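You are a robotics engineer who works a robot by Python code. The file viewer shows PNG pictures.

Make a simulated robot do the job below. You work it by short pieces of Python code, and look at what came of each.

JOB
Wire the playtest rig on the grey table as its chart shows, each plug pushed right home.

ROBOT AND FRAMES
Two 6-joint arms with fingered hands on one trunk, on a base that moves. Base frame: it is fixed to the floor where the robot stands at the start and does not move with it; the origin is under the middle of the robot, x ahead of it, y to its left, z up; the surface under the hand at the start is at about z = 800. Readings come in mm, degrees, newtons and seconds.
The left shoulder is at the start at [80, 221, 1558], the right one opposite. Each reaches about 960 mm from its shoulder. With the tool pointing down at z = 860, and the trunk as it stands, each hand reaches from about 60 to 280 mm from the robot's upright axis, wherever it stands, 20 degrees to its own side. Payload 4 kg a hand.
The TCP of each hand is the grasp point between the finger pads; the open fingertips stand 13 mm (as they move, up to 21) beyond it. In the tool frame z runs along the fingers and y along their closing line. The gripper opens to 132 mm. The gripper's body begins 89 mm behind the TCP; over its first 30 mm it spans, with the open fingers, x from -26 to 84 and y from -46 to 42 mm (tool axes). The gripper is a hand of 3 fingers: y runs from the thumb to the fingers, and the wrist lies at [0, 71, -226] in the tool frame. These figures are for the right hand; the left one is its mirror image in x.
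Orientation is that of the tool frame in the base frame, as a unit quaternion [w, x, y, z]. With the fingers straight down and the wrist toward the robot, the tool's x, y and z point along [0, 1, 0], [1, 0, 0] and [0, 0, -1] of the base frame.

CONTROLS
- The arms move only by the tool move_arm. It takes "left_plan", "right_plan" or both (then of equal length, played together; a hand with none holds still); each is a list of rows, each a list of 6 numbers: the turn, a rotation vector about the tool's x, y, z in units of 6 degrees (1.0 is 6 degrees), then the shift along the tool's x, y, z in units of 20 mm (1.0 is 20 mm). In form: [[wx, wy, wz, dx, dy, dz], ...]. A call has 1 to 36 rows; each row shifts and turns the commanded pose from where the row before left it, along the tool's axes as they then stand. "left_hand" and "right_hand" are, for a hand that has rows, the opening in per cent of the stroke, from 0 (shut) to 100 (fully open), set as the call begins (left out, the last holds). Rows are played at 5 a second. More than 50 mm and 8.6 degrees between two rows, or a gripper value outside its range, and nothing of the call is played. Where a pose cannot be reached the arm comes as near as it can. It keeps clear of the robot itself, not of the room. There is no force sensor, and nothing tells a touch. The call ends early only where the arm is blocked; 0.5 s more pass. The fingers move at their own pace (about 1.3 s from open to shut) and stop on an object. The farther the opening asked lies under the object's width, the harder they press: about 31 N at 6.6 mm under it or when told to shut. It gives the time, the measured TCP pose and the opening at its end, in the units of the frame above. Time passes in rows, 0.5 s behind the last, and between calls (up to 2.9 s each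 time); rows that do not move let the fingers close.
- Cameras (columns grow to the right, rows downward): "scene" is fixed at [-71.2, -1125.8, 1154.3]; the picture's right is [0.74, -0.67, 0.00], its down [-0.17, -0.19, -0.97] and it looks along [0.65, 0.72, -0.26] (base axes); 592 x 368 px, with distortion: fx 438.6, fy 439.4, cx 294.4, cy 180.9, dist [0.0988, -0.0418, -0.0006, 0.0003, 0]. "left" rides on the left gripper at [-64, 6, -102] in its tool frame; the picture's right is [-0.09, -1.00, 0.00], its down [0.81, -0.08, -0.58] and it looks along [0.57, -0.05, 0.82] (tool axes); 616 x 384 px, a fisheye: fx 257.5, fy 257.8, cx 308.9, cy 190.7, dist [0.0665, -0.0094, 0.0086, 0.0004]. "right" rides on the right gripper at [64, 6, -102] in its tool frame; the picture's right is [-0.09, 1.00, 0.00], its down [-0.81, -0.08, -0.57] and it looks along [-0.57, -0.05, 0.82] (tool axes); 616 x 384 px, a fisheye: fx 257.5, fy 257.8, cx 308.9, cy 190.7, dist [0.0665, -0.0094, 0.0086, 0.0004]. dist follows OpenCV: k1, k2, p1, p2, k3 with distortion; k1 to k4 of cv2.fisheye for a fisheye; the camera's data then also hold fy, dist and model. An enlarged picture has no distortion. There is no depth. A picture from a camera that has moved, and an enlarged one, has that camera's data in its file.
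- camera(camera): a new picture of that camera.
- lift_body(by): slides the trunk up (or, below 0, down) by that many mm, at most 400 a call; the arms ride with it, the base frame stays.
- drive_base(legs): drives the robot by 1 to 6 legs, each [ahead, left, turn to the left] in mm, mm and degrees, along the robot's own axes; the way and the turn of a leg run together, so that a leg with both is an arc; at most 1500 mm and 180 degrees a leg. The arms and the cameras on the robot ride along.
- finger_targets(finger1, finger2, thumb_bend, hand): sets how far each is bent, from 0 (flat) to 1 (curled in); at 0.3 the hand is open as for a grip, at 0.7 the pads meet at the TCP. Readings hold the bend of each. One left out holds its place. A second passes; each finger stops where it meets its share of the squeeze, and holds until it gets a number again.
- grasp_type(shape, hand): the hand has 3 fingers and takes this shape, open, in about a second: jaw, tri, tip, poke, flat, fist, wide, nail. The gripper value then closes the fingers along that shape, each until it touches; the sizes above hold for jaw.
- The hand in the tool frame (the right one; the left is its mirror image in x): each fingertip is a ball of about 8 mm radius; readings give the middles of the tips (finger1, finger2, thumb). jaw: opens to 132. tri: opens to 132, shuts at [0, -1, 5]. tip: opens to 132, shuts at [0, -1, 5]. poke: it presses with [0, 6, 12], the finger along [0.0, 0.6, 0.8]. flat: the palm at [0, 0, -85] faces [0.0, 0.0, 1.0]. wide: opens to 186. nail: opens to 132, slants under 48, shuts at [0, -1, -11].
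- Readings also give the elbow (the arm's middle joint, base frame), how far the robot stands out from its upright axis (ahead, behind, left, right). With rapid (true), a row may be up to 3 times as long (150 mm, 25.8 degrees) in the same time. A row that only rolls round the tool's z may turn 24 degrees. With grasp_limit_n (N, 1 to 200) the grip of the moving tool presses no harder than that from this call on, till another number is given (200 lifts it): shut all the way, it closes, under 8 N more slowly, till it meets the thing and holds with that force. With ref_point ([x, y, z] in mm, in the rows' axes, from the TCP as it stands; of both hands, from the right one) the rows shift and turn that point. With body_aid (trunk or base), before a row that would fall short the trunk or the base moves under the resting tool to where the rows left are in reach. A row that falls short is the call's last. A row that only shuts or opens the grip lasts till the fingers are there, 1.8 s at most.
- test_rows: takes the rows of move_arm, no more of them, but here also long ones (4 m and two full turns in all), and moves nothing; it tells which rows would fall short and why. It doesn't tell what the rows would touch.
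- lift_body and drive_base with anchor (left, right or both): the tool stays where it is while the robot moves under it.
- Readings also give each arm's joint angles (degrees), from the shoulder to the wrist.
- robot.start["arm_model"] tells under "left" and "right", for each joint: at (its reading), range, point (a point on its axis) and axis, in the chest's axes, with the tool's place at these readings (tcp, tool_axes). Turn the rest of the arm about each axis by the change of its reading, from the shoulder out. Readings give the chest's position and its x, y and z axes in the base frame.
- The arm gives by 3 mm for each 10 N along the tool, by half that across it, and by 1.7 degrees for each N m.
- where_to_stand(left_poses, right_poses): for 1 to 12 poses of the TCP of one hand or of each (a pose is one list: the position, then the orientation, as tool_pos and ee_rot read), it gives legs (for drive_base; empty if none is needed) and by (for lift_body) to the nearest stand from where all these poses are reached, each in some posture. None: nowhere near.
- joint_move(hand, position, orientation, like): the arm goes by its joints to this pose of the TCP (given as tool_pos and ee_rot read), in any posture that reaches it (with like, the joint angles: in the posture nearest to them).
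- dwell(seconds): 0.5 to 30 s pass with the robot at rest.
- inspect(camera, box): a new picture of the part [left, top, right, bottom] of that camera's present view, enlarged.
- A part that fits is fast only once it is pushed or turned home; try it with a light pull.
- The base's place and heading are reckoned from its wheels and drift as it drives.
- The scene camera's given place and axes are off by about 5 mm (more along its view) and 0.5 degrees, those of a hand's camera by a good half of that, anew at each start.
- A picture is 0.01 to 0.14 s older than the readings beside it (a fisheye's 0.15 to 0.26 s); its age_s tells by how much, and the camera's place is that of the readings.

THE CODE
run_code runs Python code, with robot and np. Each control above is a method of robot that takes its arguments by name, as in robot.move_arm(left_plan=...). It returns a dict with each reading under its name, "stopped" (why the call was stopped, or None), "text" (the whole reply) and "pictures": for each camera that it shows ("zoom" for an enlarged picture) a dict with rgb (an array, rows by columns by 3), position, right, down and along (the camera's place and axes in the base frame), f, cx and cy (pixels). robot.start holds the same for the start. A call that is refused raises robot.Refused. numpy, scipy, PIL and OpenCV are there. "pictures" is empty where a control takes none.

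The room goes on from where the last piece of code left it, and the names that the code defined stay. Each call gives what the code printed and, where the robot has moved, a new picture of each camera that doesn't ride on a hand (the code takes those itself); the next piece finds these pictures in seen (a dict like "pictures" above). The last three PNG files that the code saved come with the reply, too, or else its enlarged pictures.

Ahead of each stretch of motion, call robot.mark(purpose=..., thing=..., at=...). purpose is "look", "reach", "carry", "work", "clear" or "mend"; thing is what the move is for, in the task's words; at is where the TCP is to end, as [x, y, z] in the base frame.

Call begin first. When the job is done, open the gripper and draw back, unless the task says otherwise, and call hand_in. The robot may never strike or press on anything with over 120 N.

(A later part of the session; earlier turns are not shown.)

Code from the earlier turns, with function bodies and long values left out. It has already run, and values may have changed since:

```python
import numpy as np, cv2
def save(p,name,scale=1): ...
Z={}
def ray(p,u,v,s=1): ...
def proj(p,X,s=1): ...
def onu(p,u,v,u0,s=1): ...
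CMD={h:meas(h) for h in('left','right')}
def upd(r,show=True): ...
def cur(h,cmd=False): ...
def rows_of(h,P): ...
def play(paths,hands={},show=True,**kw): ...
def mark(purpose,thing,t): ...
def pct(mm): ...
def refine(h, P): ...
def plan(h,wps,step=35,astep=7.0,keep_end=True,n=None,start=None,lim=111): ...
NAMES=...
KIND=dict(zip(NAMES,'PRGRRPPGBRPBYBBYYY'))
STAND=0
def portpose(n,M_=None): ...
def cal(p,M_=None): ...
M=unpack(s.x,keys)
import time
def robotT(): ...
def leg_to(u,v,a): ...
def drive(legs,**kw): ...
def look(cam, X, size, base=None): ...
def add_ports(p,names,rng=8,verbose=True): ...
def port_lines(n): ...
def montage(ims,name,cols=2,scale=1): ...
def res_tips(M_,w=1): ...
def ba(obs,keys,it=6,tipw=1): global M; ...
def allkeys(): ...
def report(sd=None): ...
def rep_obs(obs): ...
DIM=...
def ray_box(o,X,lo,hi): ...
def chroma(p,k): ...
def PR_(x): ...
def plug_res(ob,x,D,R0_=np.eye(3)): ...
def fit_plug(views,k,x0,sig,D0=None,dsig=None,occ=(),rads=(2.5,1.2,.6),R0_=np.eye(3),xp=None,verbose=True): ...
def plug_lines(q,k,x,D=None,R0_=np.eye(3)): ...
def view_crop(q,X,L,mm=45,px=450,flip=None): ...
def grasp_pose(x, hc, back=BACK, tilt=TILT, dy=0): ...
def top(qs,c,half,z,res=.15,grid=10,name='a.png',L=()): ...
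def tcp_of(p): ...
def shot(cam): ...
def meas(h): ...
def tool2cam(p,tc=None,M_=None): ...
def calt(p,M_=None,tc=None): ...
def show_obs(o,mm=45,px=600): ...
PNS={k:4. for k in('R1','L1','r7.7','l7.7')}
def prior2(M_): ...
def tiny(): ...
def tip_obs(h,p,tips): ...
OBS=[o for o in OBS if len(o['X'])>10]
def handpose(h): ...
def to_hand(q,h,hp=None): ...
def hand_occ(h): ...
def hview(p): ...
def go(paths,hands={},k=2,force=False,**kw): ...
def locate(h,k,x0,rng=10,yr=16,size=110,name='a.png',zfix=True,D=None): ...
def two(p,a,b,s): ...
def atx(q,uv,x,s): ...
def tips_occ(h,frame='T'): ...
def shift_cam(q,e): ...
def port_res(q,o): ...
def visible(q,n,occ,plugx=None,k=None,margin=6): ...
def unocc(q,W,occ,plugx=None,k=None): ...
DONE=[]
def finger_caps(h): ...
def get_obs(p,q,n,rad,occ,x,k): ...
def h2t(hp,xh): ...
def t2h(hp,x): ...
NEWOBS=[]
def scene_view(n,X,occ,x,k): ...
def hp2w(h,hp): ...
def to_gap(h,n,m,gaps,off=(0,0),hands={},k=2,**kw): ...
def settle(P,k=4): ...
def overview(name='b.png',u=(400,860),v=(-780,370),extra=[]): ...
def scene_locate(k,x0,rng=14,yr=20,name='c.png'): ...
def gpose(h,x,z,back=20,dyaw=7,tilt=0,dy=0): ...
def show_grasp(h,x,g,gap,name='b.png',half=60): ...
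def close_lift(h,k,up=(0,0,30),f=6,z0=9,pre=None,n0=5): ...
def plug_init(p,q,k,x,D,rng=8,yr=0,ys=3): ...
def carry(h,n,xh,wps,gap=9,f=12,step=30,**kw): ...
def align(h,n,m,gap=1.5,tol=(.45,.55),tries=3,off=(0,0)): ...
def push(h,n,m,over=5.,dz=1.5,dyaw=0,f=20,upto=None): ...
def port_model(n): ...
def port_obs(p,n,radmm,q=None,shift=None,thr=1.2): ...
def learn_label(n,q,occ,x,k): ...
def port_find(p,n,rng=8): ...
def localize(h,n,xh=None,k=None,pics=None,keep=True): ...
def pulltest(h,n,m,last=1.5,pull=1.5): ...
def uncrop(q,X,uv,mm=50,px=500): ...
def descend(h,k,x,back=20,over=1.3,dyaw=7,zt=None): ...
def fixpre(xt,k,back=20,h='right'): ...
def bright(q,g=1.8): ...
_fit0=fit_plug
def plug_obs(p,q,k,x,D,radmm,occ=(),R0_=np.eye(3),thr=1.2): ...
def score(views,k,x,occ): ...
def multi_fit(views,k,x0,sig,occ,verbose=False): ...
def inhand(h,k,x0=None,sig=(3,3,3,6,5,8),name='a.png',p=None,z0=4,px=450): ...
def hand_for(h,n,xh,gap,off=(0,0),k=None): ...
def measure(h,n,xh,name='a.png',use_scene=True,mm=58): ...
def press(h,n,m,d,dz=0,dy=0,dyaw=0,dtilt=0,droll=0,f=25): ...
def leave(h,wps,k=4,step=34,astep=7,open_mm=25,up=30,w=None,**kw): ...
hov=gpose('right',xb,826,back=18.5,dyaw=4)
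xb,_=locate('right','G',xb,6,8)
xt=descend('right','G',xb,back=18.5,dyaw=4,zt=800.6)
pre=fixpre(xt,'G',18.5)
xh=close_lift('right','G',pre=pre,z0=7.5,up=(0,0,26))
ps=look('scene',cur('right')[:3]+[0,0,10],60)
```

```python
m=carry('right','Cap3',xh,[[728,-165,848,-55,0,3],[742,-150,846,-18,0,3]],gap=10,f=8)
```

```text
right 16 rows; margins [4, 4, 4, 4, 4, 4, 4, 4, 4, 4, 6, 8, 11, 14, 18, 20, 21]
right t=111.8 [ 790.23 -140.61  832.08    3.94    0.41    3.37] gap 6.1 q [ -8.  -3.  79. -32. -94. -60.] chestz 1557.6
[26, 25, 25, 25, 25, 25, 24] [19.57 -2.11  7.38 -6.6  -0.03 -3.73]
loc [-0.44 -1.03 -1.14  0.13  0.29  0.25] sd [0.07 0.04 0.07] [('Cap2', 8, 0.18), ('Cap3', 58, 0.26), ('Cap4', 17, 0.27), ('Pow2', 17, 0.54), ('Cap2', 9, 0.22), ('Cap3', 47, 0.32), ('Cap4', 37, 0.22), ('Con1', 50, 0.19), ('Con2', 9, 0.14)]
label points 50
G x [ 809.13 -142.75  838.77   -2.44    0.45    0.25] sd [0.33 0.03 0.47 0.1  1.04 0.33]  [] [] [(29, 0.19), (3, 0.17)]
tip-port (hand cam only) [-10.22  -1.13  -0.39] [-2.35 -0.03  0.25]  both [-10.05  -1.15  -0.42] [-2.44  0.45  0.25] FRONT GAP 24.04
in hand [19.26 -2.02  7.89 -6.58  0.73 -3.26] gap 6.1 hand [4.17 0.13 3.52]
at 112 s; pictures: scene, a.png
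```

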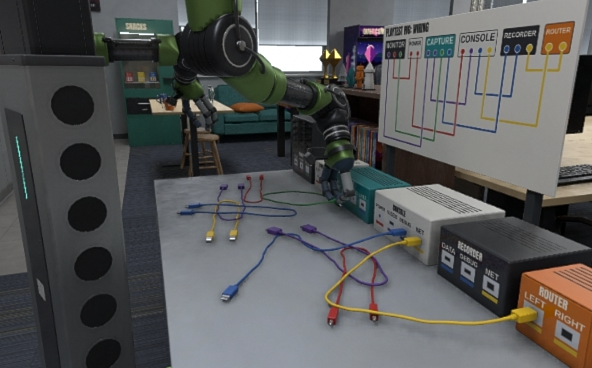

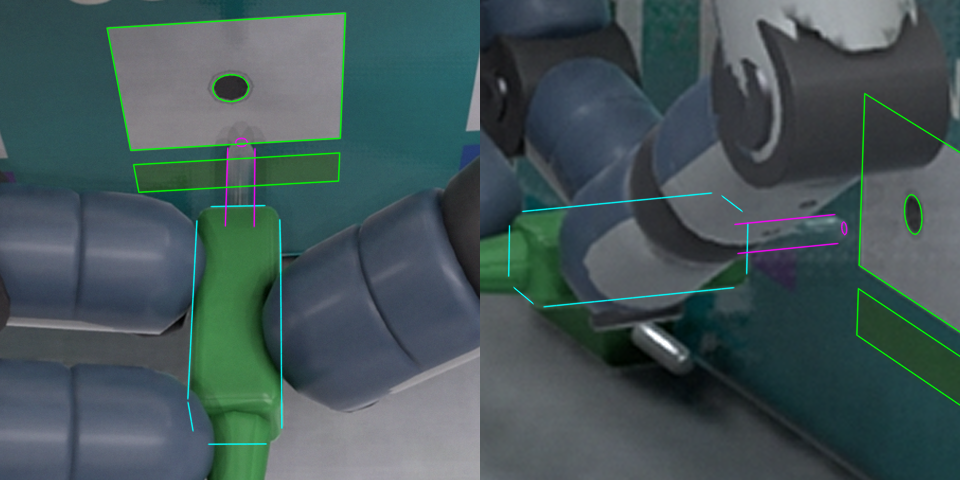

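```python
m,ok=align('right','Cap3',m,tries=1)
```

```text
right t=113.1 [ 799.   -142.49  833.4     6.33   -0.38    3.11] gap 6.1 q [ -7.  -2.  78. -33. -93. -63.] chestz 1557.6
loc [-0.7   0.22 -1.12  0.22  0.1   0.16] sd [0.07 0.02 0.06] [('Cap3', 86, 0.14), ('Pow2', 13, 0.34), ('Cap3', 77, 0.22), ('Cap4', 12, 0.21), ('Con1', 59, 0.18)]
G x [ 818.45 -142.51  838.95   -0.11   -1.57   -0.51] sd [0.29 0.03 0.42 0.11 0.93 0.37]  [] [] [(26, 0.21), (4, 0.14)]
tip-port (hand cam only) [-1.09 -0.35  0.33] [-0.09  0.31 -0.86]  both [-0.73 -0.35 -0.73] [-0.11 -1.57 -0.51] FRONT GAP 14.72
in hand [19.94 -2.13  6.96 -6.68 -0.73 -3.78] gap 6.1 hand [ 6.49 -0.46  3.34]
at 113 s; pictures: scene, a.png
```

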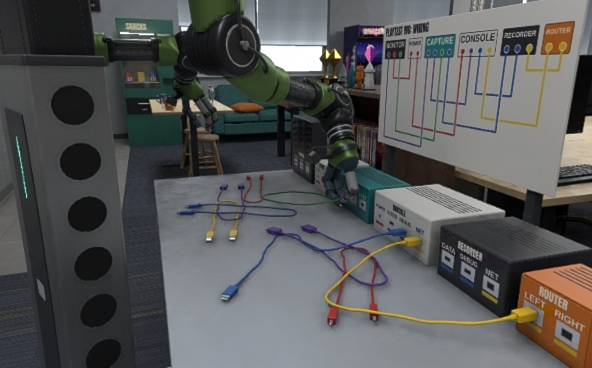

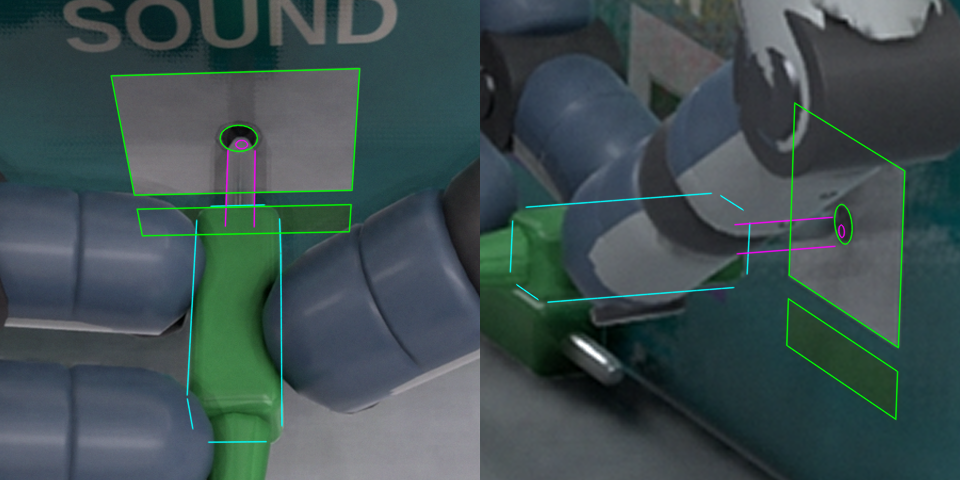

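```python
def tipview(n,m,xs=None,mm=24,name='a.png'):
    k=KIND[n];c=portpose(n)[0]-[5,0,0];xs=m['x'] if xs is None else xs
    ims=[view_crop(bright(q,g),c,L,mm,400) for L in([],None) for q,g in((m['q'],2.2),(m['qs'],2.)) for L in [L if L is not None else plug_lines(q,k,xs)+port_lines(n)]]
    montage([ims[0],ims[2],ims[1],ims[3]],name,2)
xo=h2t(m['hp'],multi_fit([(m['p1'],hview(m['p1']))],'G',m['xh'],np.array([3,3,3,6,5,8.]),hand_occ('right'),True));print(xo)
tipview('Cap3',m,xo)
```

```text
[25, 23, 23, 23, 23, 22, 22] [19.37 -2.01  7.88 -6.49  2.18 -4.13]
[ 817.88 -142.51  839.88   -0.09    1.35   -0.86]
at 113 s; pictures: a.png
```

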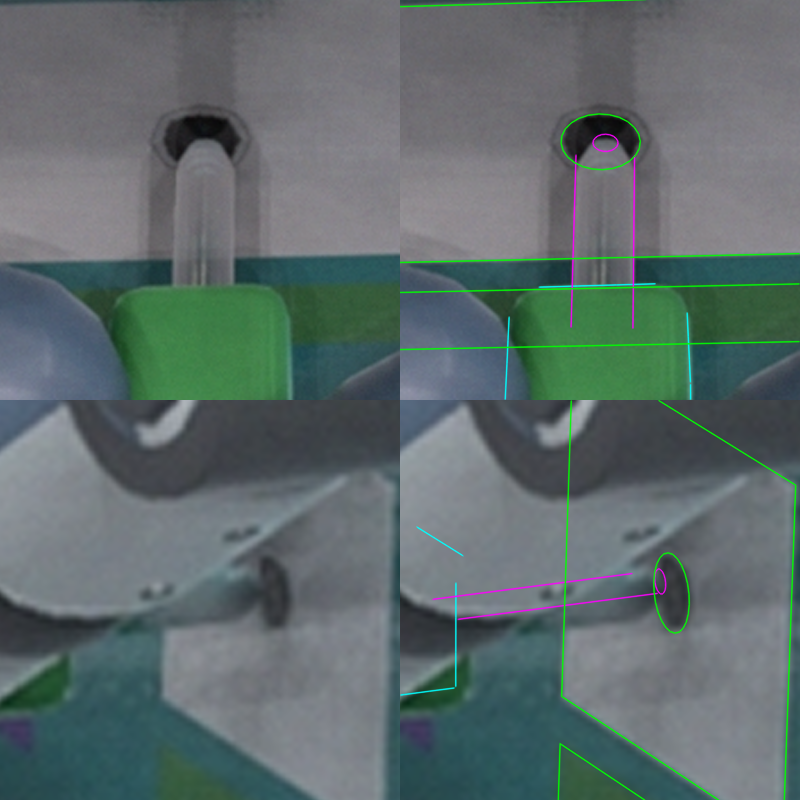

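```python
def tipview(n,m,xs=None,mm=24,name='a.png'):
    k=KIND[n];c=portpose(n)[0]-[5,0,0];xs=m['x'] if xs is None else xs;ims=[]
    for q,g in((m['q'],2.2),(m['qs'],2.)): ims+=[view_crop(bright(q,g),c,[],mm,350),view_crop(bright(q,g),c,plug_lines(q,k,xs)+port_lines(n),mm,350)]
    montage(ims,name,4)
m['rel']=np.array([-1.1,-.25,.25]);m['xh']=np.array([19.5,-2.05,7.5,-6.5,.6,-4.])
m=push('right','Cap3',m,over=5,dz=.8,f=14)
```

```text
right t=115.4 [ 812.8  -142.89  833.76    6.35   -0.51    3.13] gap 6.0 q [ -6.   1.  75. -33. -92. -64.] chestz 1559.0
loc [-0.1   0.74 -1.43  0.1   0.05  0.16] sd [0.07 0.02 0.07] [('Cap3', 61, 0.13), ('Pow2', 10, 0.21), ('Cap3', 56, 0.19), ('Con1', 53, 0.15)]
G x [ 831.61 -142.24  839.35    0.12   -3.15   -5.19] sd [0.44 0.03 0.66 0.1  1.57 0.35]  [] [] [(22, 0.14), (9, 0.11)]
tip-port (hand cam only) [12.   -0.03  0.06] [ 0.14 -2.29 -4.82]  both [12.42 -0.03 -0.72] [ 0.12 -3.15 -5.19] FRONT GAP 1.56
in hand [18.72 -1.82  7.31 -6.55 -2.24 -8.35] gap 6.0 hand [ 6.5  -0.55  3.23]
deflection [-5.7  -0.1  -0.55  0.02 -0.09 -0.11]
at 115 s; pictures: scene, a.png
```

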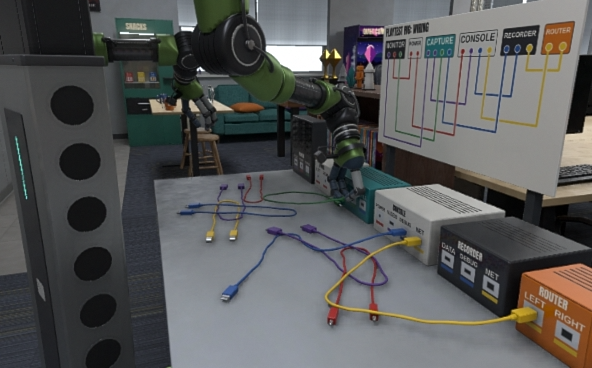

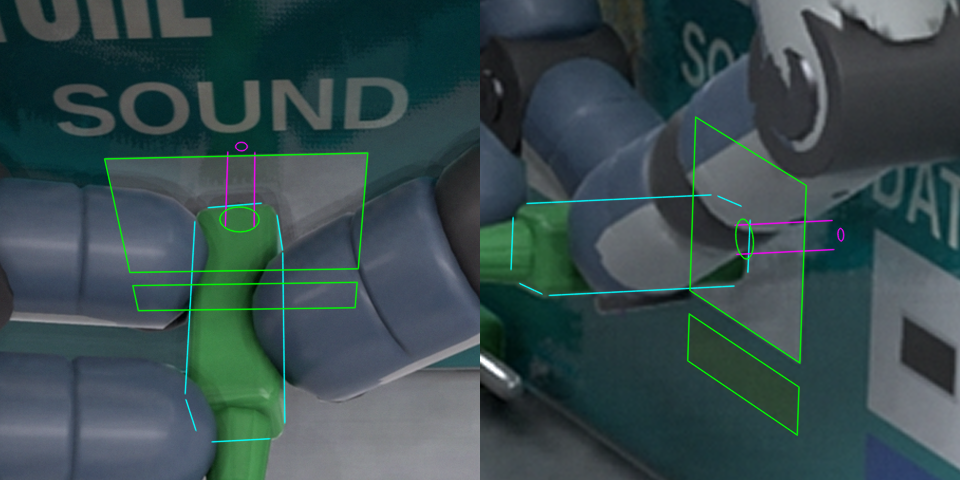

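```python
_measure0=measure
def measure(h,n,xh,**kw):
    m=_measure0(h,n,xh,**kw);k=KIND[n];c,Rb=portpose(n)
    if m['rel'][0]>3.5:
        x0=m['x'].copy();x0[2]=c[2];x,_=_fit0([(m['p1'],m['q1'])],k,m['x'],np.array([3,2,.08,4,2,3.]),occ=[(a,b,r-.8) for a,b,r in m['occ']],rads=(.9,.5),xp=x0,verbose=False)
        m['gap']=(c-x[:3])@Rb[:,0];print('>>> gap with the plug on the port axis %.2f'%m['gap'],x[3:])
    return m
m=press('right','Cap3',m,4.5,f=18)
```

```text
right t=116.7 [ 814.3  -142.48  832.05    6.38   -0.61    2.95] gap 5.6 q [ -5.   1.  74. -33. -92. -64.] chestz 1558.4
loc [ 0.36  0.29 -0.62  0.23  0.05  0.16] sd [0.08 0.02 0.08] [('Cap3', 60, 0.09), ('Pow2', 6, 0.23), ('Cap3', 54, 0.21), ('Con1', 49, 0.15)]
G x [ 833.81 -142.23  838.26    0.12   -3.68   -5.5 ] sd [0.24 0.03 0.35 0.09 0.78 0.34]  [] [] [(25, 0.17), (13, 0.14)]
tip-port (hand cam only) [14.22 -0.03 -1.2 ] [ 0.15 -2.9  -5.19]  both [14.61 -0.04 -1.94] [ 0.12 -3.68 -5.5 ] FRONT GAP -0.64
in hand [18.94 -1.86  7.16 -6.62 -2.69 -8.6 ] gap 5.6 hand [ 6.54 -0.63  3.18]
>>> gap with the plug on the port axis 0.13 [ 0.2  -2.36 -4.89]
deflection [-8.24 -0.11 -1.46  0.06 -0.18 -0.16]
at 117 s; pictures: scene, a.png
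```

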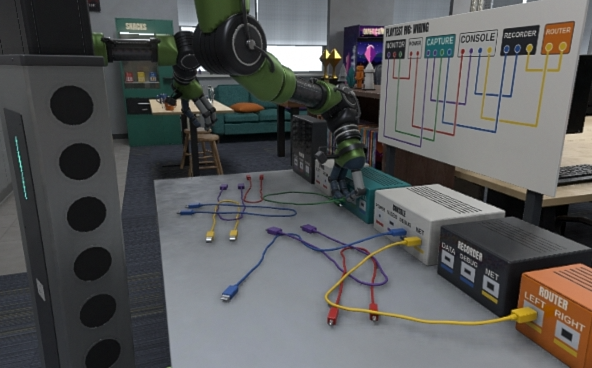

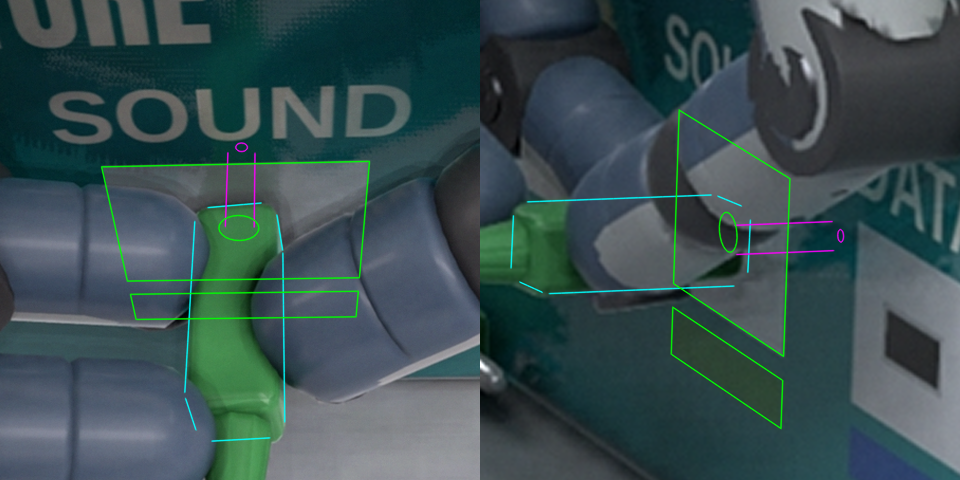

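```python
m=pulltest('right','Cap3',m,last=0,pull=1.2)
ov=overview(v=(-350,370),extra=[])
save(shot('left'),'c.png',1.5)
```

```text
right t=118.2 [ 813.71 -142.01  832.66    6.29   -0.33    3.14] gap 5.6 q [ -6.   0.  75. -33. -92. -63.] chestz 1558.1
loc [ 0.    0.07 -1.53  0.21  0.04  0.23] sd [0.08 0.02 0.08] [('Cap3', 62, 0.11), ('Pow2', 7, 0.3), ('Cap3', 56, 0.18), ('Con1', 50, 0.15)]
G x [ 833.65 -142.19  838.5     0.06   -2.36   -5.32] sd [0.27 0.03 0.39 0.09 0.83 0.33]  [] [] [(24, 0.16), (10, 0.14)]
tip-port (hand cam only) [13.84 -0.02  0.43] [ 0.03  0.78 -5.35]  both [14.47 -0.01 -1.37] [ 0.06 -2.36 -5.32] FRONT GAP -0.48
in hand [19.74 -2.07  7.63 -6.59 -1.64 -8.61] gap 5.6 hand [ 6.52 -0.35  3.34]
>>> gap with the plug on the port axis 0.10 [ 0.08 -1.03 -5.03]
deflection [ 0.26  0.23 -0.3   0.03  0.11  0.  ]
at 118 s; pictures: scene, a.png, b.png, c.png
```

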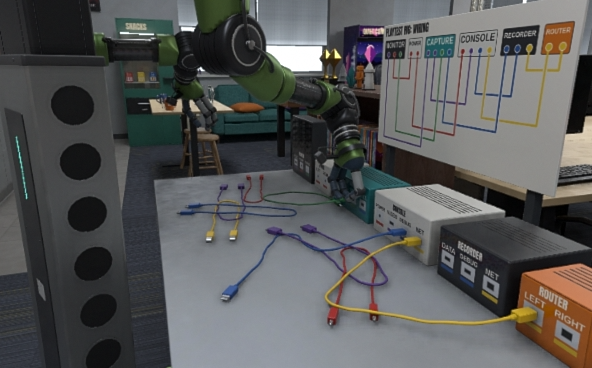

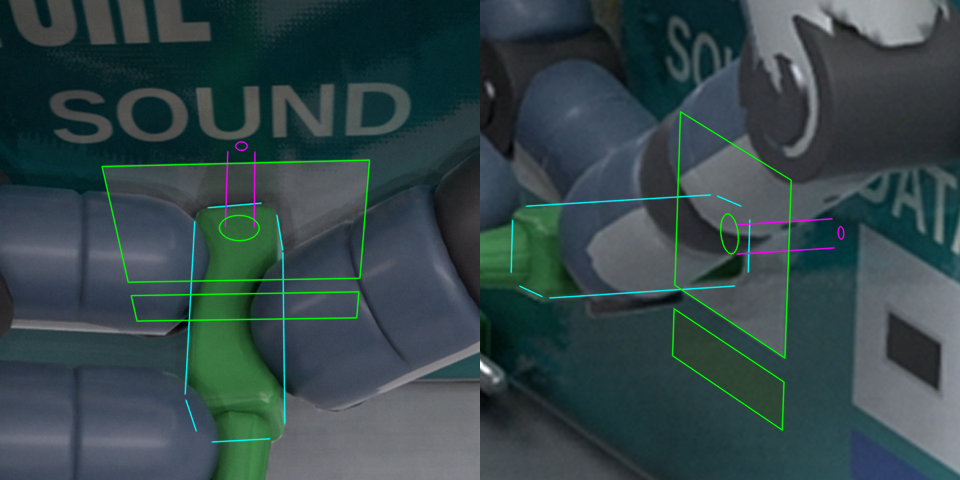

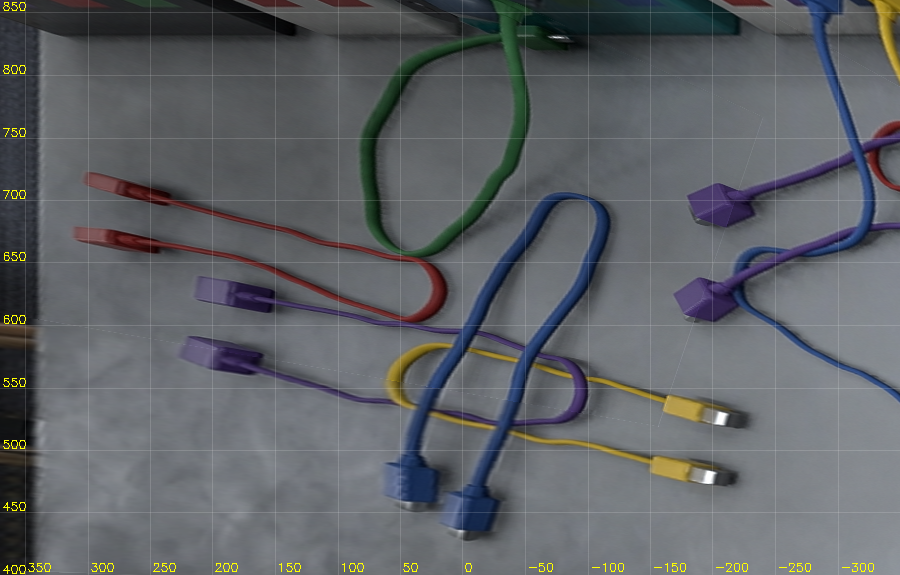

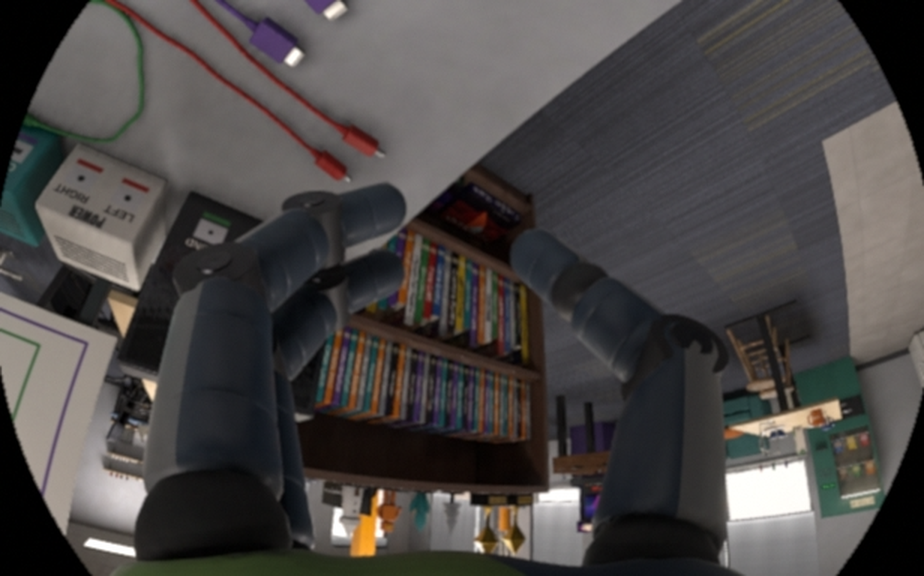

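```python
DONE.append('Cap3')
mark('reach','purple plug',[725,-240,890])
leave('right',[[745,-85,895,72,0,3]],open_mm=29.5,w=9.8,k=0)
drive([leg_to(330,-200,15)])
upd(robot.dwell(seconds=.5))
def restand(specs):
    new=[]
    for cam,ns in specs:
        for n in ns:
            p=look(cam,portpose(n)[0],120);o=add_ports(p,[n],9)[0]
            if len(o['X'])>=20: new.append(o)
    return new
save(shot('right'),'a.png',1.5);save(shot('left'),'b.png',1.5)
```

```text
right 13 rows; margins [23, 20, 15, 16, 18, 21, 23, 26, 30, 33, 37, 40, 43, 44]
right t=123.3 [745.03 -84.54 896.28  72.13  -0.14   2.95] gap 29.3 q [ -21.  -15.  101.  -35.  -71. -110.] chestz 1558.1
robot [ 333.23 -201.87   15.12]
left t=125.3 [593.22 134.42 977.74  25.46  25.13   0.06] gap 34.6 q [-18. -31. 122. -46. -91. -54.] chestz 1558.1
right t=125.3 [ 744.45 -251.61  895.83   63.48   -0.26    2.91] gap 29.3 q [ -21.  -15.  101.  -34.  -71. -110.] chestz 1558.1
at 126 s; pictures: scene, a.png, b.png
```

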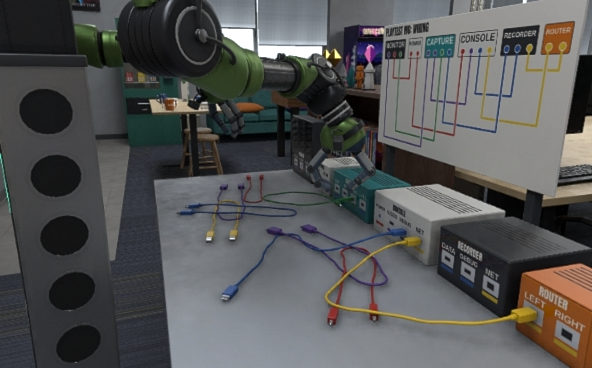

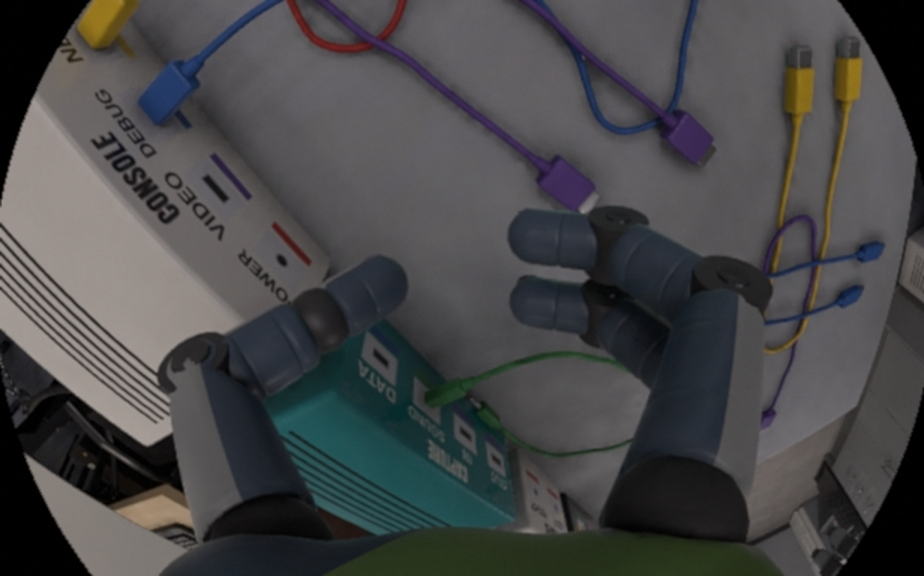

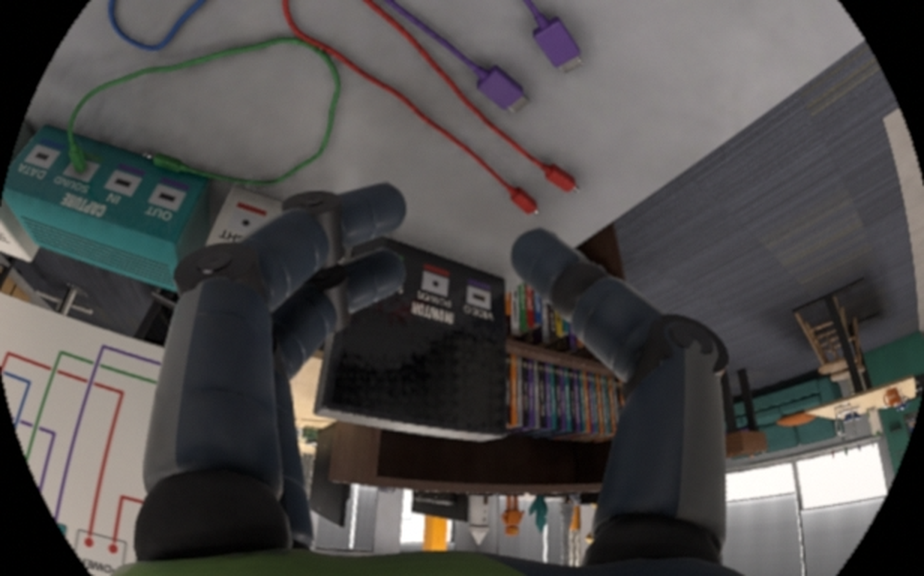

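```python
new=restand([('right',['Con2','Con1','Cap4','Cap2']),('left',['Mon1','Mon2','Cap1','Cap2'])]);print()
sd=ba(new,[('stand',STAND)]+[('pn',k) for k in {o['p']['pid'] for o in new}]);rep_obs(new)
for o in NEWOBS: M['pn'].setdefault(o['p']['pid'],np.zeros(6))
PN=np.array([.8,.8,.8,.1,.1,.1]);PNS={k:2. for k in PNS}
OBS+=new+NEWOBS;NEWOBS=[];t=time.time()
old={n:portpose(n)[0] for n in NAMES}
sd=ba(OBS,allkeys(),it=5);report(sd);rep_obs(new);print(time.time()-t,res_tips(M));print(robotT())
print(onu(cal(Z['t']),385,57,833,2) if False else (lambda o,d:o+d*(833-o[0])/d[0])(*ray(cal(Z['t']),385,57,2)));tiny()
```

```text
Con2 right [-2.2  0.4] 59 | Con1 right [-2.   0.4] 53 | Cap4 right [-1.4  0.4] 61 | Cap2 right [-1.6  0.6] 65 | Mon1 left [0.2 1.2] 66 | Mon2 left [-0.2  1. ] 73 | Cap1 left [-1.   0.4] 66 | Cap2 left [-1.2  0. ] 62 | 
[('Con2', 'r', 59, 0.14), ('Con1', 'r', 53, 0.26), ('Cap4', 'r', 61, 0.11), ('Cap2', 'r', 65, 0.1), ('Mon1', 'l', 66, 0.17), ('Mon2', 'l', 73, 0.09), ('Cap1', 'l', 66, 0.09), ('Cap2', 'l', 62, 0.17)]
left [ 1.28  2.86  3.19 -0.04  0.1  -0.2 ] [0.58 0.62 1.12 0.12 0.13 0.1 ]
right [ 0.99  3.17 -2.35  0.09  0.21 -0.07] [0.46 0.53 0.91 0.07 0.08 0.09]
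scene [-8.03 -0.26 -2.48 -0.18  0.02  0.02] [2.06 1.15 1.42 0.03 0.09 0.1 ]
zp [840.13] [0.91] pitch [54.41 53.92 47.91 47.94 48.03 48.01] dim [ 0.1   0.06 -0.12  0.07  0.  ]
box {'Mon': array([832.89, 235.86,   0.18]), 'Pow': array([833.28,  61.81,   0.11]), 'Cap': array([ 833.67, -117.87,    0.11]), 'Con': array([ 834.12, -342.52,    0.14]), 'Rec': array([ 834.53, -542.36,    0.14]), 'Rou': array([ 834.86, -687.25,    0.08])}
stand 2 [ -0.39  -5.76 -23.63]
[('Con2', 'r', 59, 0.14), ('Con1', 'r', 53, 0.17), ('Cap4', 'r', 61, 0.06), ('Cap2', 'r', 65, 0.07), ('Mon1', 'l', 66, 0.12), ('Mon2', 'l', 73, 0.09), ('Cap1', 'l', 66, 0.09), ('Cap2', 'l', 62, 0.24)]
6.877502202987671 [ 0.5  -0.65  0.52  0.23 -1.35  0.24 -0.52 -0.51 -0.21  0.45  0.52  0.01]
[ 334.25 -200.7    15.23]
[833.   338.03 988.88]
at 126 s; pictures: t.png
```

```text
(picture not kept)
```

```python
ZT=float(M['zp'][0]-39.5)
for h in CMD: CMD[h]=meas(h)
xb=np.array([689,-200,ZT+5.4,112.9,0,0]);xb,_=locate('right','P',xb,8,6,size=100,name=None)
hov=gpose('right',xb,826,back=19,dyaw=3);print(hov)
mark('reach','purple plug',hov)
P=plan('right',[hov+[8,-8,22,-14,0,0],hov],step=30);go({'right':P})
xb,_=locate('right','P',xb,6,8)
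show_grasp('right',xb,gpose('right',xb,0,19,3),29.5)
```

```text
P x [ 689.26 -199.78  805.53  112.84   -1.3     0.13] sd [0.07 0.2  0.33 0.15 0.73 0.4 ]  [] [] [(63, 0.17)]
[ 696.64 -217.29  826.    115.84    0.      2.3 ]
right 9 rows; margins [44, 46, 46, 46, 46, 40, 33, 25, 18, 14]
right t=128.2 [ 697.19 -216.48  827.65  115.96   -0.08    2.19] gap 29.3 q [ -25.  -20.   92.  -15.  -37. -157.] chestz 1558.0
P x [ 689.42 -200.41  806.78  113.28   -3.27    0.1 ] sd [0.04 0.06 0.1  0.09 0.37 0.3 ]  [] [] [(78, 0.27)]
at 128 s; pictures: scene, a.png, b.png
```

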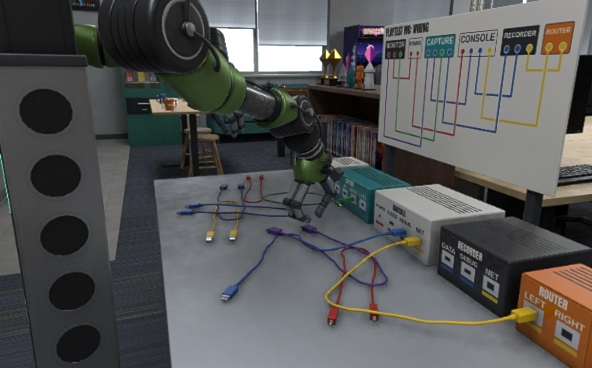

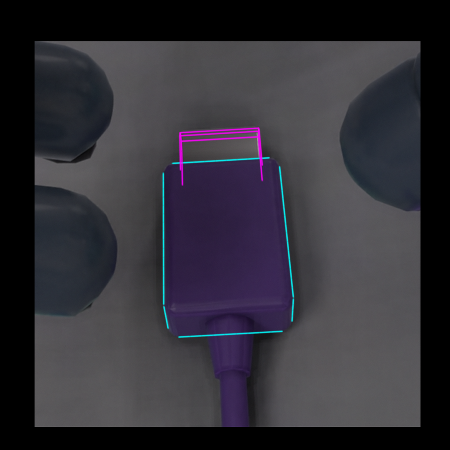

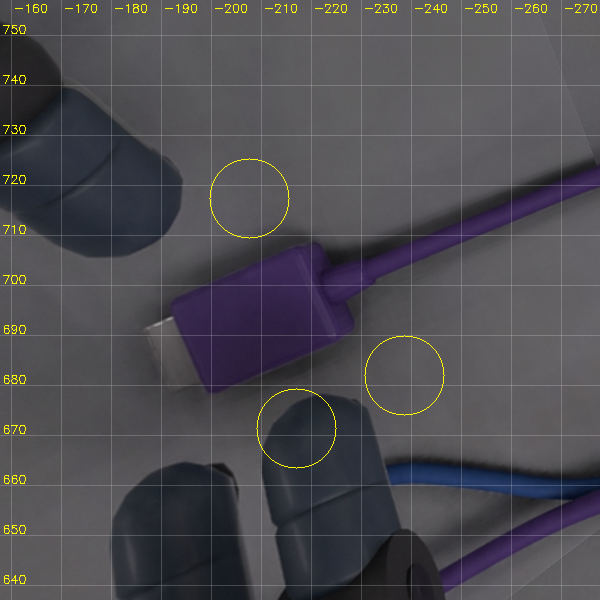

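```python
p=look('right',xb[:3]-PR_(xb)[:,0]*12,100);q=cal(p);ps=look('scene',xb[:3],80);x0=xb.copy();x0[4:]=0
xb,D=_fit0([(p,q)],'P',x0,np.array([5,5,3,8,.4,.4]),dsig=np.array([.05,.5,1,.1]),D0=np.r_[27.7,19.75,11,1.7,DIM['P'][4:]],occ=tips_occ('right'),rads=(1,.6,.5))
DIM['P']=D
xt=descend('right','P',xb,back=19,dyaw=3)
pre=fixpre(xt,'P',19);print(pre)
xh=close_lift('right','P',pre=pre,z0=8.3,up=(3,0,28))
```

```text
P x [ 689.11 -199.61  805.72  113.22   -0.18   -0.09] sd [0.18 0.4  0.84 0.07 0.37 0.23] D [27.7  19.92 11.03  1.71] [0.05 0.11 0.33 0.1 ] [(78, 0.1)]
right 4 rows; margins [14, 14, 14, 15, 15]
right t=129.9 [ 697.8  -214.62  797.47  115.85    0.1     1.86] gap 29.3 q [ -25.  -18.   86.  -17.  -32. -154.] chestz 1558.0
[77] [18.17  0.69  7.57 -3.02 -0.49 -1.84]
table in hand 2.0552923060060406 [[12.1, 23.7, -9.8], [-11.6, 23.1, -10.3], [-0.4, -23.1, -13.4]]
None
right t=132.7 [ 698.16 -216.56  823.8   116.01    0.05    2.18] gap 17.0 q [ -25.  -19.   92.  -14.  -36. -157.] chestz 1557.9
[[11.7, 15.6, -10.8], [-12.1, 16.3, -10.8], [-0.3, -18.0, -11.7]]
[46] [19.22 -1.01  7.21 -1.07 -0.17  0.88]
at 133 s; pictures: scene, c.png, a.png
```

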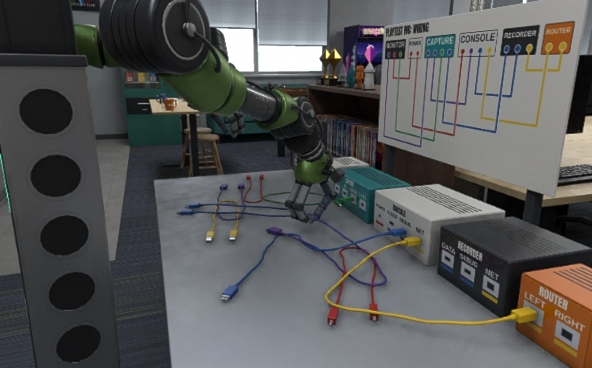

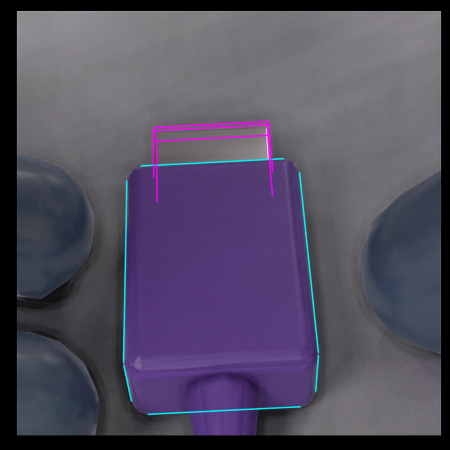

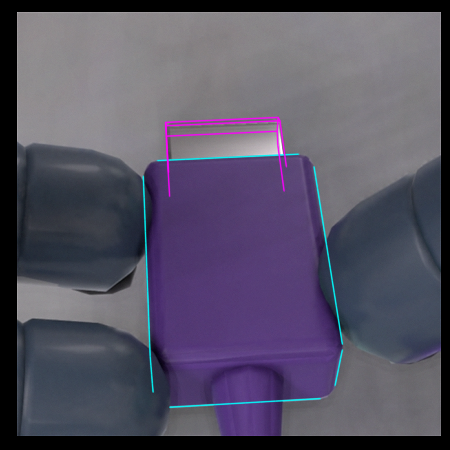

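```python
m=carry('right','Con2',xh,[[712,-245,858,85,0,2],[735,-300,862,35,0,2]],gap=11,f=10)
```

```text
right 21 rows; margins [14, 19, 27, 34, 41, 46, 46, 47, 47, 48, 46, 43, 40, 36, 33, 30, 27, 24, 21, 19, 21, 22]
right t=137.6 [ 797.01 -319.29  832.31    1.48   -0.18   -1.  ] gap 17.5 q [ -8.  -0.  75. -37. -92. -63.] chestz 1558.0
[42] [19.27 -0.96  7.64 -1.56 -0.83 -2.36]
loc [-0.01 -0.7  -0.75 -0.08 -0.02 -0.12] sd [0.05 0.03 0.06] [('Con2', 35, 0.45), ('Con3', 36, 0.24), ('Cap4', 44, 0.09), ('Con1', 7, 0.26), ('Con2', 26, 0.16), ('Con3', 55, 0.16), ('Rec1', 27, 0.11)]
label points 50
P x [ 816.11 -320.29  839.24   -0.21   -2.08   -3.  ] sd [0.04 0.03 0.06 0.09 0.17 0.22]  [] [] [(51, 0.23), (26, 0.14)]
tip-port (hand cam only) [-8.8  -1.82 -1.17] [-0.26 -1.21 -3.45]  both [-8.96 -1.76 -1.22] [-0.21 -2.08 -3.  ] FRONT GAP 17.95
in hand [19.08 -0.9   7.72 -1.52 -1.94 -1.92] gap 17.5 hand [ 1.35 -0.17 -1.07]
at 138 s; pictures: scene, a.png
```

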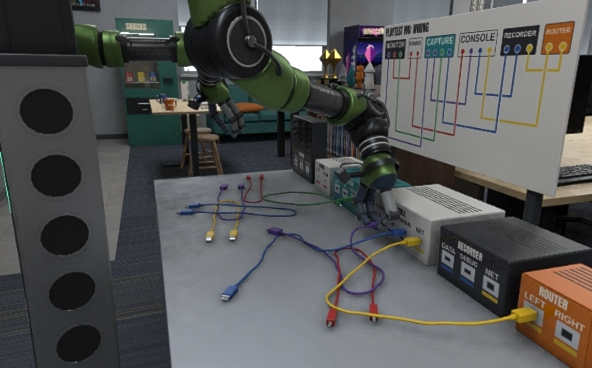

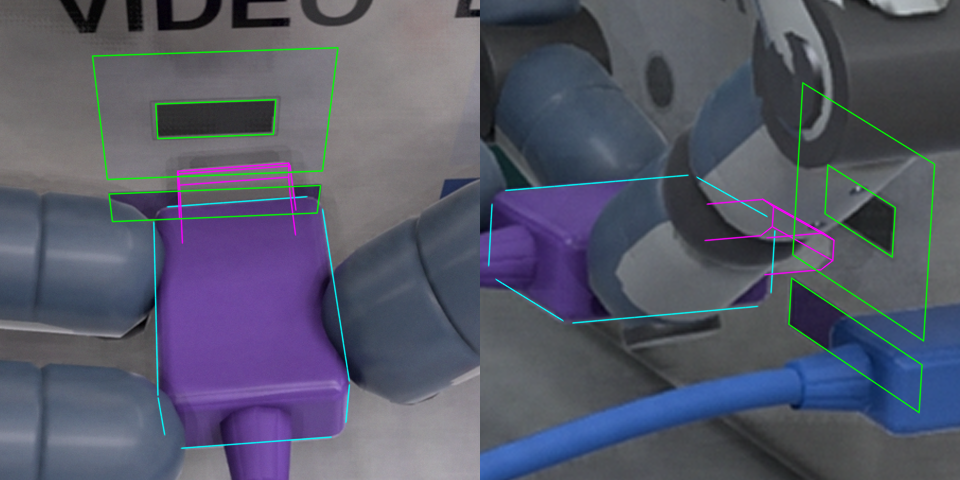

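```python
ANG=np.array([.8,.8,0])
m,ok=align('right','Con2',m,tries=2)
if ok: m=push('right','Con2',m,over=6.5,dz=1.,dyaw=1.5,f=20)
```

```text
right t=138.8 [ 804.24 -316.16  832.85    2.52    2.93    2.09] gap 17.5 q [ -7.  -2.  77. -36. -88. -64.] chestz 1557.9
loc [ 0.47 -0.98 -1.53 -0.08 -0.04 -0.04] sd [0.04 0.02 0.05] [('Con2', 73, 0.14), ('Con3', 17, 0.28), ('Cap4', 32, 0.09), ('Con2', 61, 0.16), ('Con3', 47, 0.22), ('Rec1', 14, 0.06)]
P x [ 823.36 -317.55  839.74    1.      0.21    1.14] sd [0.04 0.04 0.06 0.12 0.19 0.23]  [] [] [(49, 0.27), (19, 0.3)]
tip-port (hand cam only) [-1.45  1.22 -0.38] [1.12 1.16 0.94]  both [-1.7   1.16 -0.36] [1.   0.21 1.14] FRONT GAP 10.70
in hand [19.02 -0.92  7.49 -1.47 -2.69 -0.93] gap 17.5 hand [2.48 2.96 2.  ]
right t=139.9 [ 805.77 -317.76  831.04    2.49    3.43    0.76] gap 17.4 q [ -8.  -2.  77. -37. -89. -62.] chestz 1557.9
loc [-0.73 -0.55 -1.04 -0.07 -0.13 -0.  ] sd [0.05 0.02 0.05] [('Con2', 63, 0.14), ('Con3', 15, 0.17), ('Cap4', 45, 0.12), ('Con2', 59, 0.31), ('Con3', 47, 0.21), ('Rec1', 14, 0.11)]
P x [ 823.7  -318.52  838.9     0.75    2.03   -1.15] sd [0.06 0.05 0.06 0.12 0.22 0.25]  [] [] [(48, 0.22), (5, 0.44)]
tip-port (hand cam only) [-1.22  0.1  -0.92] [ 0.68  2.56 -1.44]  both [-1.36  0.15 -0.92] [ 0.75  2.03 -1.15] FRONT GAP 10.36
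in hand [19.13 -0.91  7.74 -1.72 -1.51 -1.94] gap 17.4 hand [2.49 3.56 0.68]
at 140 s; pictures: scene, a.png
```

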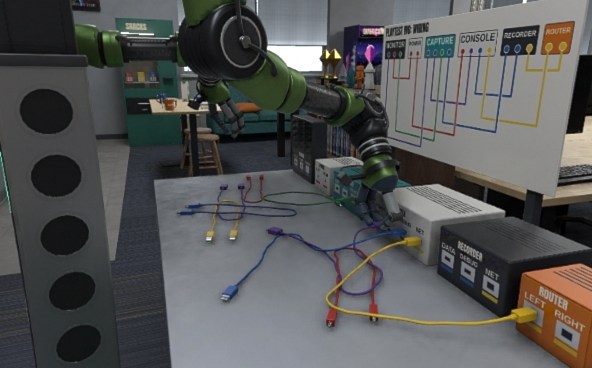

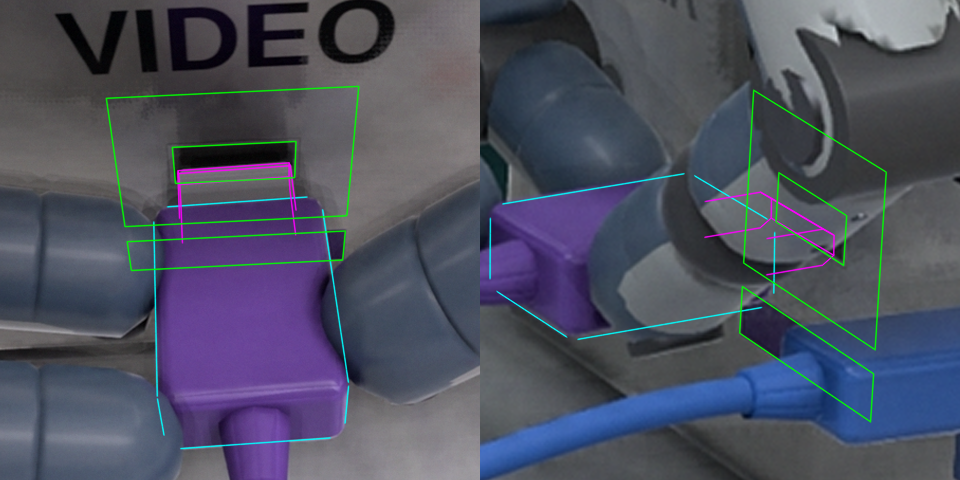

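```python
def refit_dims(n,m,dsig=(.2,.3,.6,.3)):
    k=KIND[n];occ=[(a,b,r-1.) for a,b,r in m['occ']];vs=[(m['p1'],m['q1']),(m['ps'],m['qs'])]
    x,D=_fit0(vs,k,m['x'],np.array([2,2,2,4,4,6.]),dsig=np.array(dsig),occ=occ,rads=(1.5,.9,.5));ims=[];c=x[:3]-[12,0,0]
    for p,q in vs:
        im=view_crop(bright(q,1.8),c,plug_lines(q,k,x,D),50,500,flip=False).copy();o=plug_obs(p,q,k,x,D,.5,occ)
        uv=proj(q,c)[0];s=500/(50*q['f']/np.linalg.norm(c-q['position']))
        for mm_ in o['m']: cv2.circle(im,tuple(int(round(a)) for a in (mm_-uv)*s+250),2,(255,0,0),-1)
        ims.append(im)
    montage(ims,'b.png');cc,Rb=portpose(n);rel=Rb.T@(x[:3]+PR_(x)[:,0]*D[4]-cc);print('rel',rel);return x,D,rel
x,D,rel=refit_dims('Con2',m)
```

```text
P x [ 823.37 -318.49  839.41    0.79    2.56   -1.33] sd [0.11 0.05 0.17 0.12 0.47 0.25] D [27.68 19.81 10.79  1.75] [0.14 0.05 0.17 0.22] [(49, 0.22), (27, 0.09)]
rel [-1.7   0.19 -0.32]
at 140 s; pictures: b.png
```

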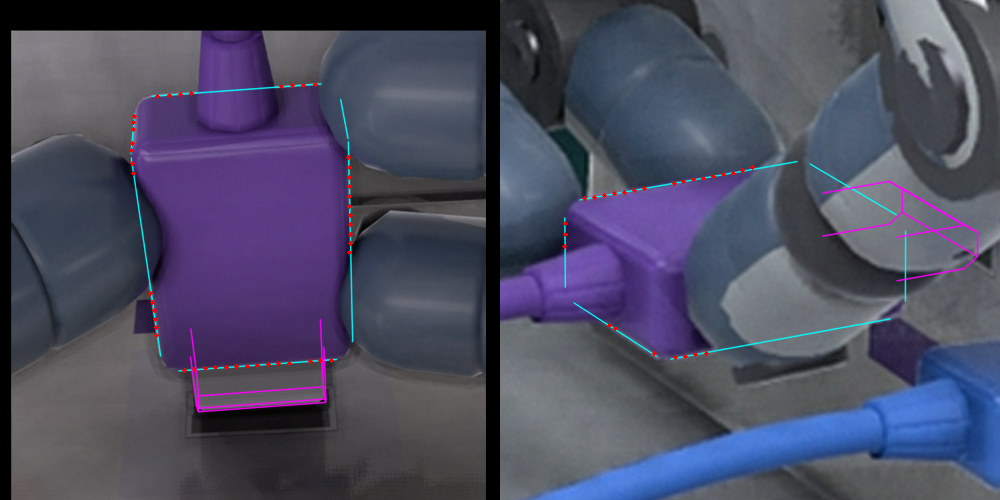

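```python
DIM['P']=D;m['x']=x;m['xh']=t2h(m['hp'],x);m['rel']=rel
m=push('right','Con2',m,over=7,dz=1.2,dyaw=1.2,f=20)
```

```text
right t=142.0 [ 817.45 -318.78  832.36    3.6     3.21    0.89] gap 16.5 q [ -7.   0.  75. -38. -87. -64.] chestz 1558.0
loc [-1.04 -0.52 -1.01 -0.05 -0.12  0.01] sd [0.05 0.01 0.05] [('Con2', 54, 0.14), ('Con3', 8, 0.36), ('Cap4', 47, 0.12), ('Con2', 42, 0.25), ('Con3', 27, 0.24), ('Con4', 32, 0.17)]
P x [ 833.62 -318.83  840.13    1.87   -0.83   -2.84] sd [0.04 0.03 0.05 0.1  0.17 0.22]  [] [] [(47, 0.35), (23, 0.16)]
tip-port (hand cam only) [ 8.39  0.01 -0.08] [ 1.87 -1.31 -2.7 ]  both [ 8.56 -0.01 -0.14] [ 1.87 -0.83 -2.84] FRONT GAP 0.43
in hand [17.68 -0.48  7.79 -1.76 -4.13 -3.77] gap 16.5 hand [3.62 3.33 0.83]
>>> gap with the plug on the port axis 0.55 [ 1.85 -1.18 -2.72]
deflection [-6.34 -0.83 -0.11 -0.08 -0.23  0.15]
at 142 s; pictures: scene, a.png
```

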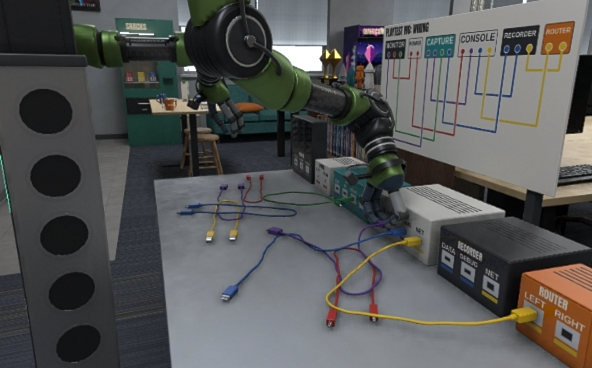

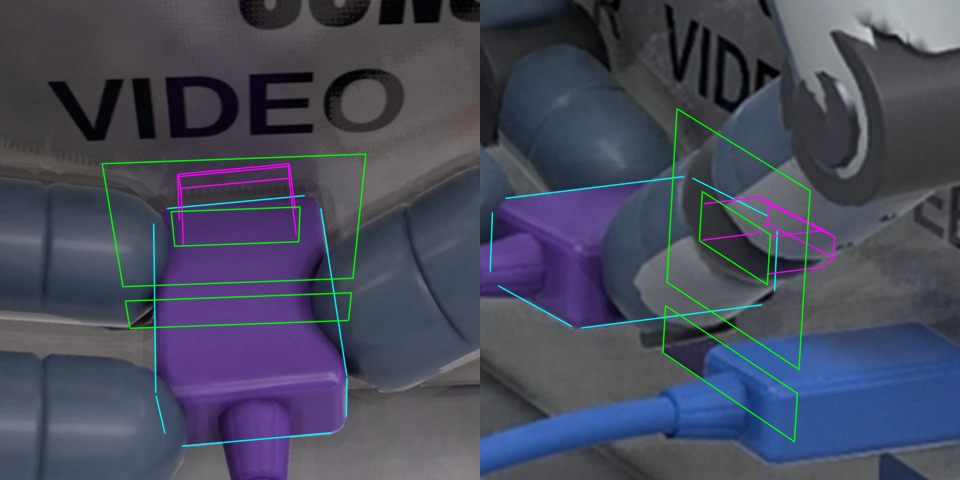

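```python
m=press('right','Con2',m,2.5,dy=.5,f=26)
```

```text
right t=143.1 [ 817.72 -318.38  831.51    3.48    3.16    0.81] gap 16.1 q [ -7.   0.  74. -38. -87. -64.] chestz 1558.4
loc [-0.7  -0.59 -0.54 -0.06 -0.02  0.06] sd [0.05 0.02 0.05] [('Con2', 55, 0.12), ('Con3', 9, 0.26), ('Cap4', 41, 0.12), ('Con2', 41, 0.18), ('Con3', 21, 0.2), ('Con4', 26, 0.15)]
P x [ 833.97 -318.75  840.2     0.59   -0.23   -3.41] sd [0.04 0.04 0.05 0.09 0.16 0.22]  [] [] [(46, 0.34), (26, 0.14)]
tip-port (hand cam only) [ 8.75 -0.11  0.1 ] [ 0.6  -0.59 -3.24]  both [ 8.92 -0.13  0.03] [ 0.59 -0.23 -3.41] FRONT GAP 0.08
in hand [17.42 -0.7   8.29 -2.96 -3.37 -4.33] gap 16.1 hand [3.54 3.18 0.75]
>>> gap with the plug on the port axis 0.15 [ 0.58 -0.6  -3.33]
deflection [-8.24 -1.01 -0.48 -0.15 -0.38  0.07]
at 143 s; pictures: scene, a.png
```

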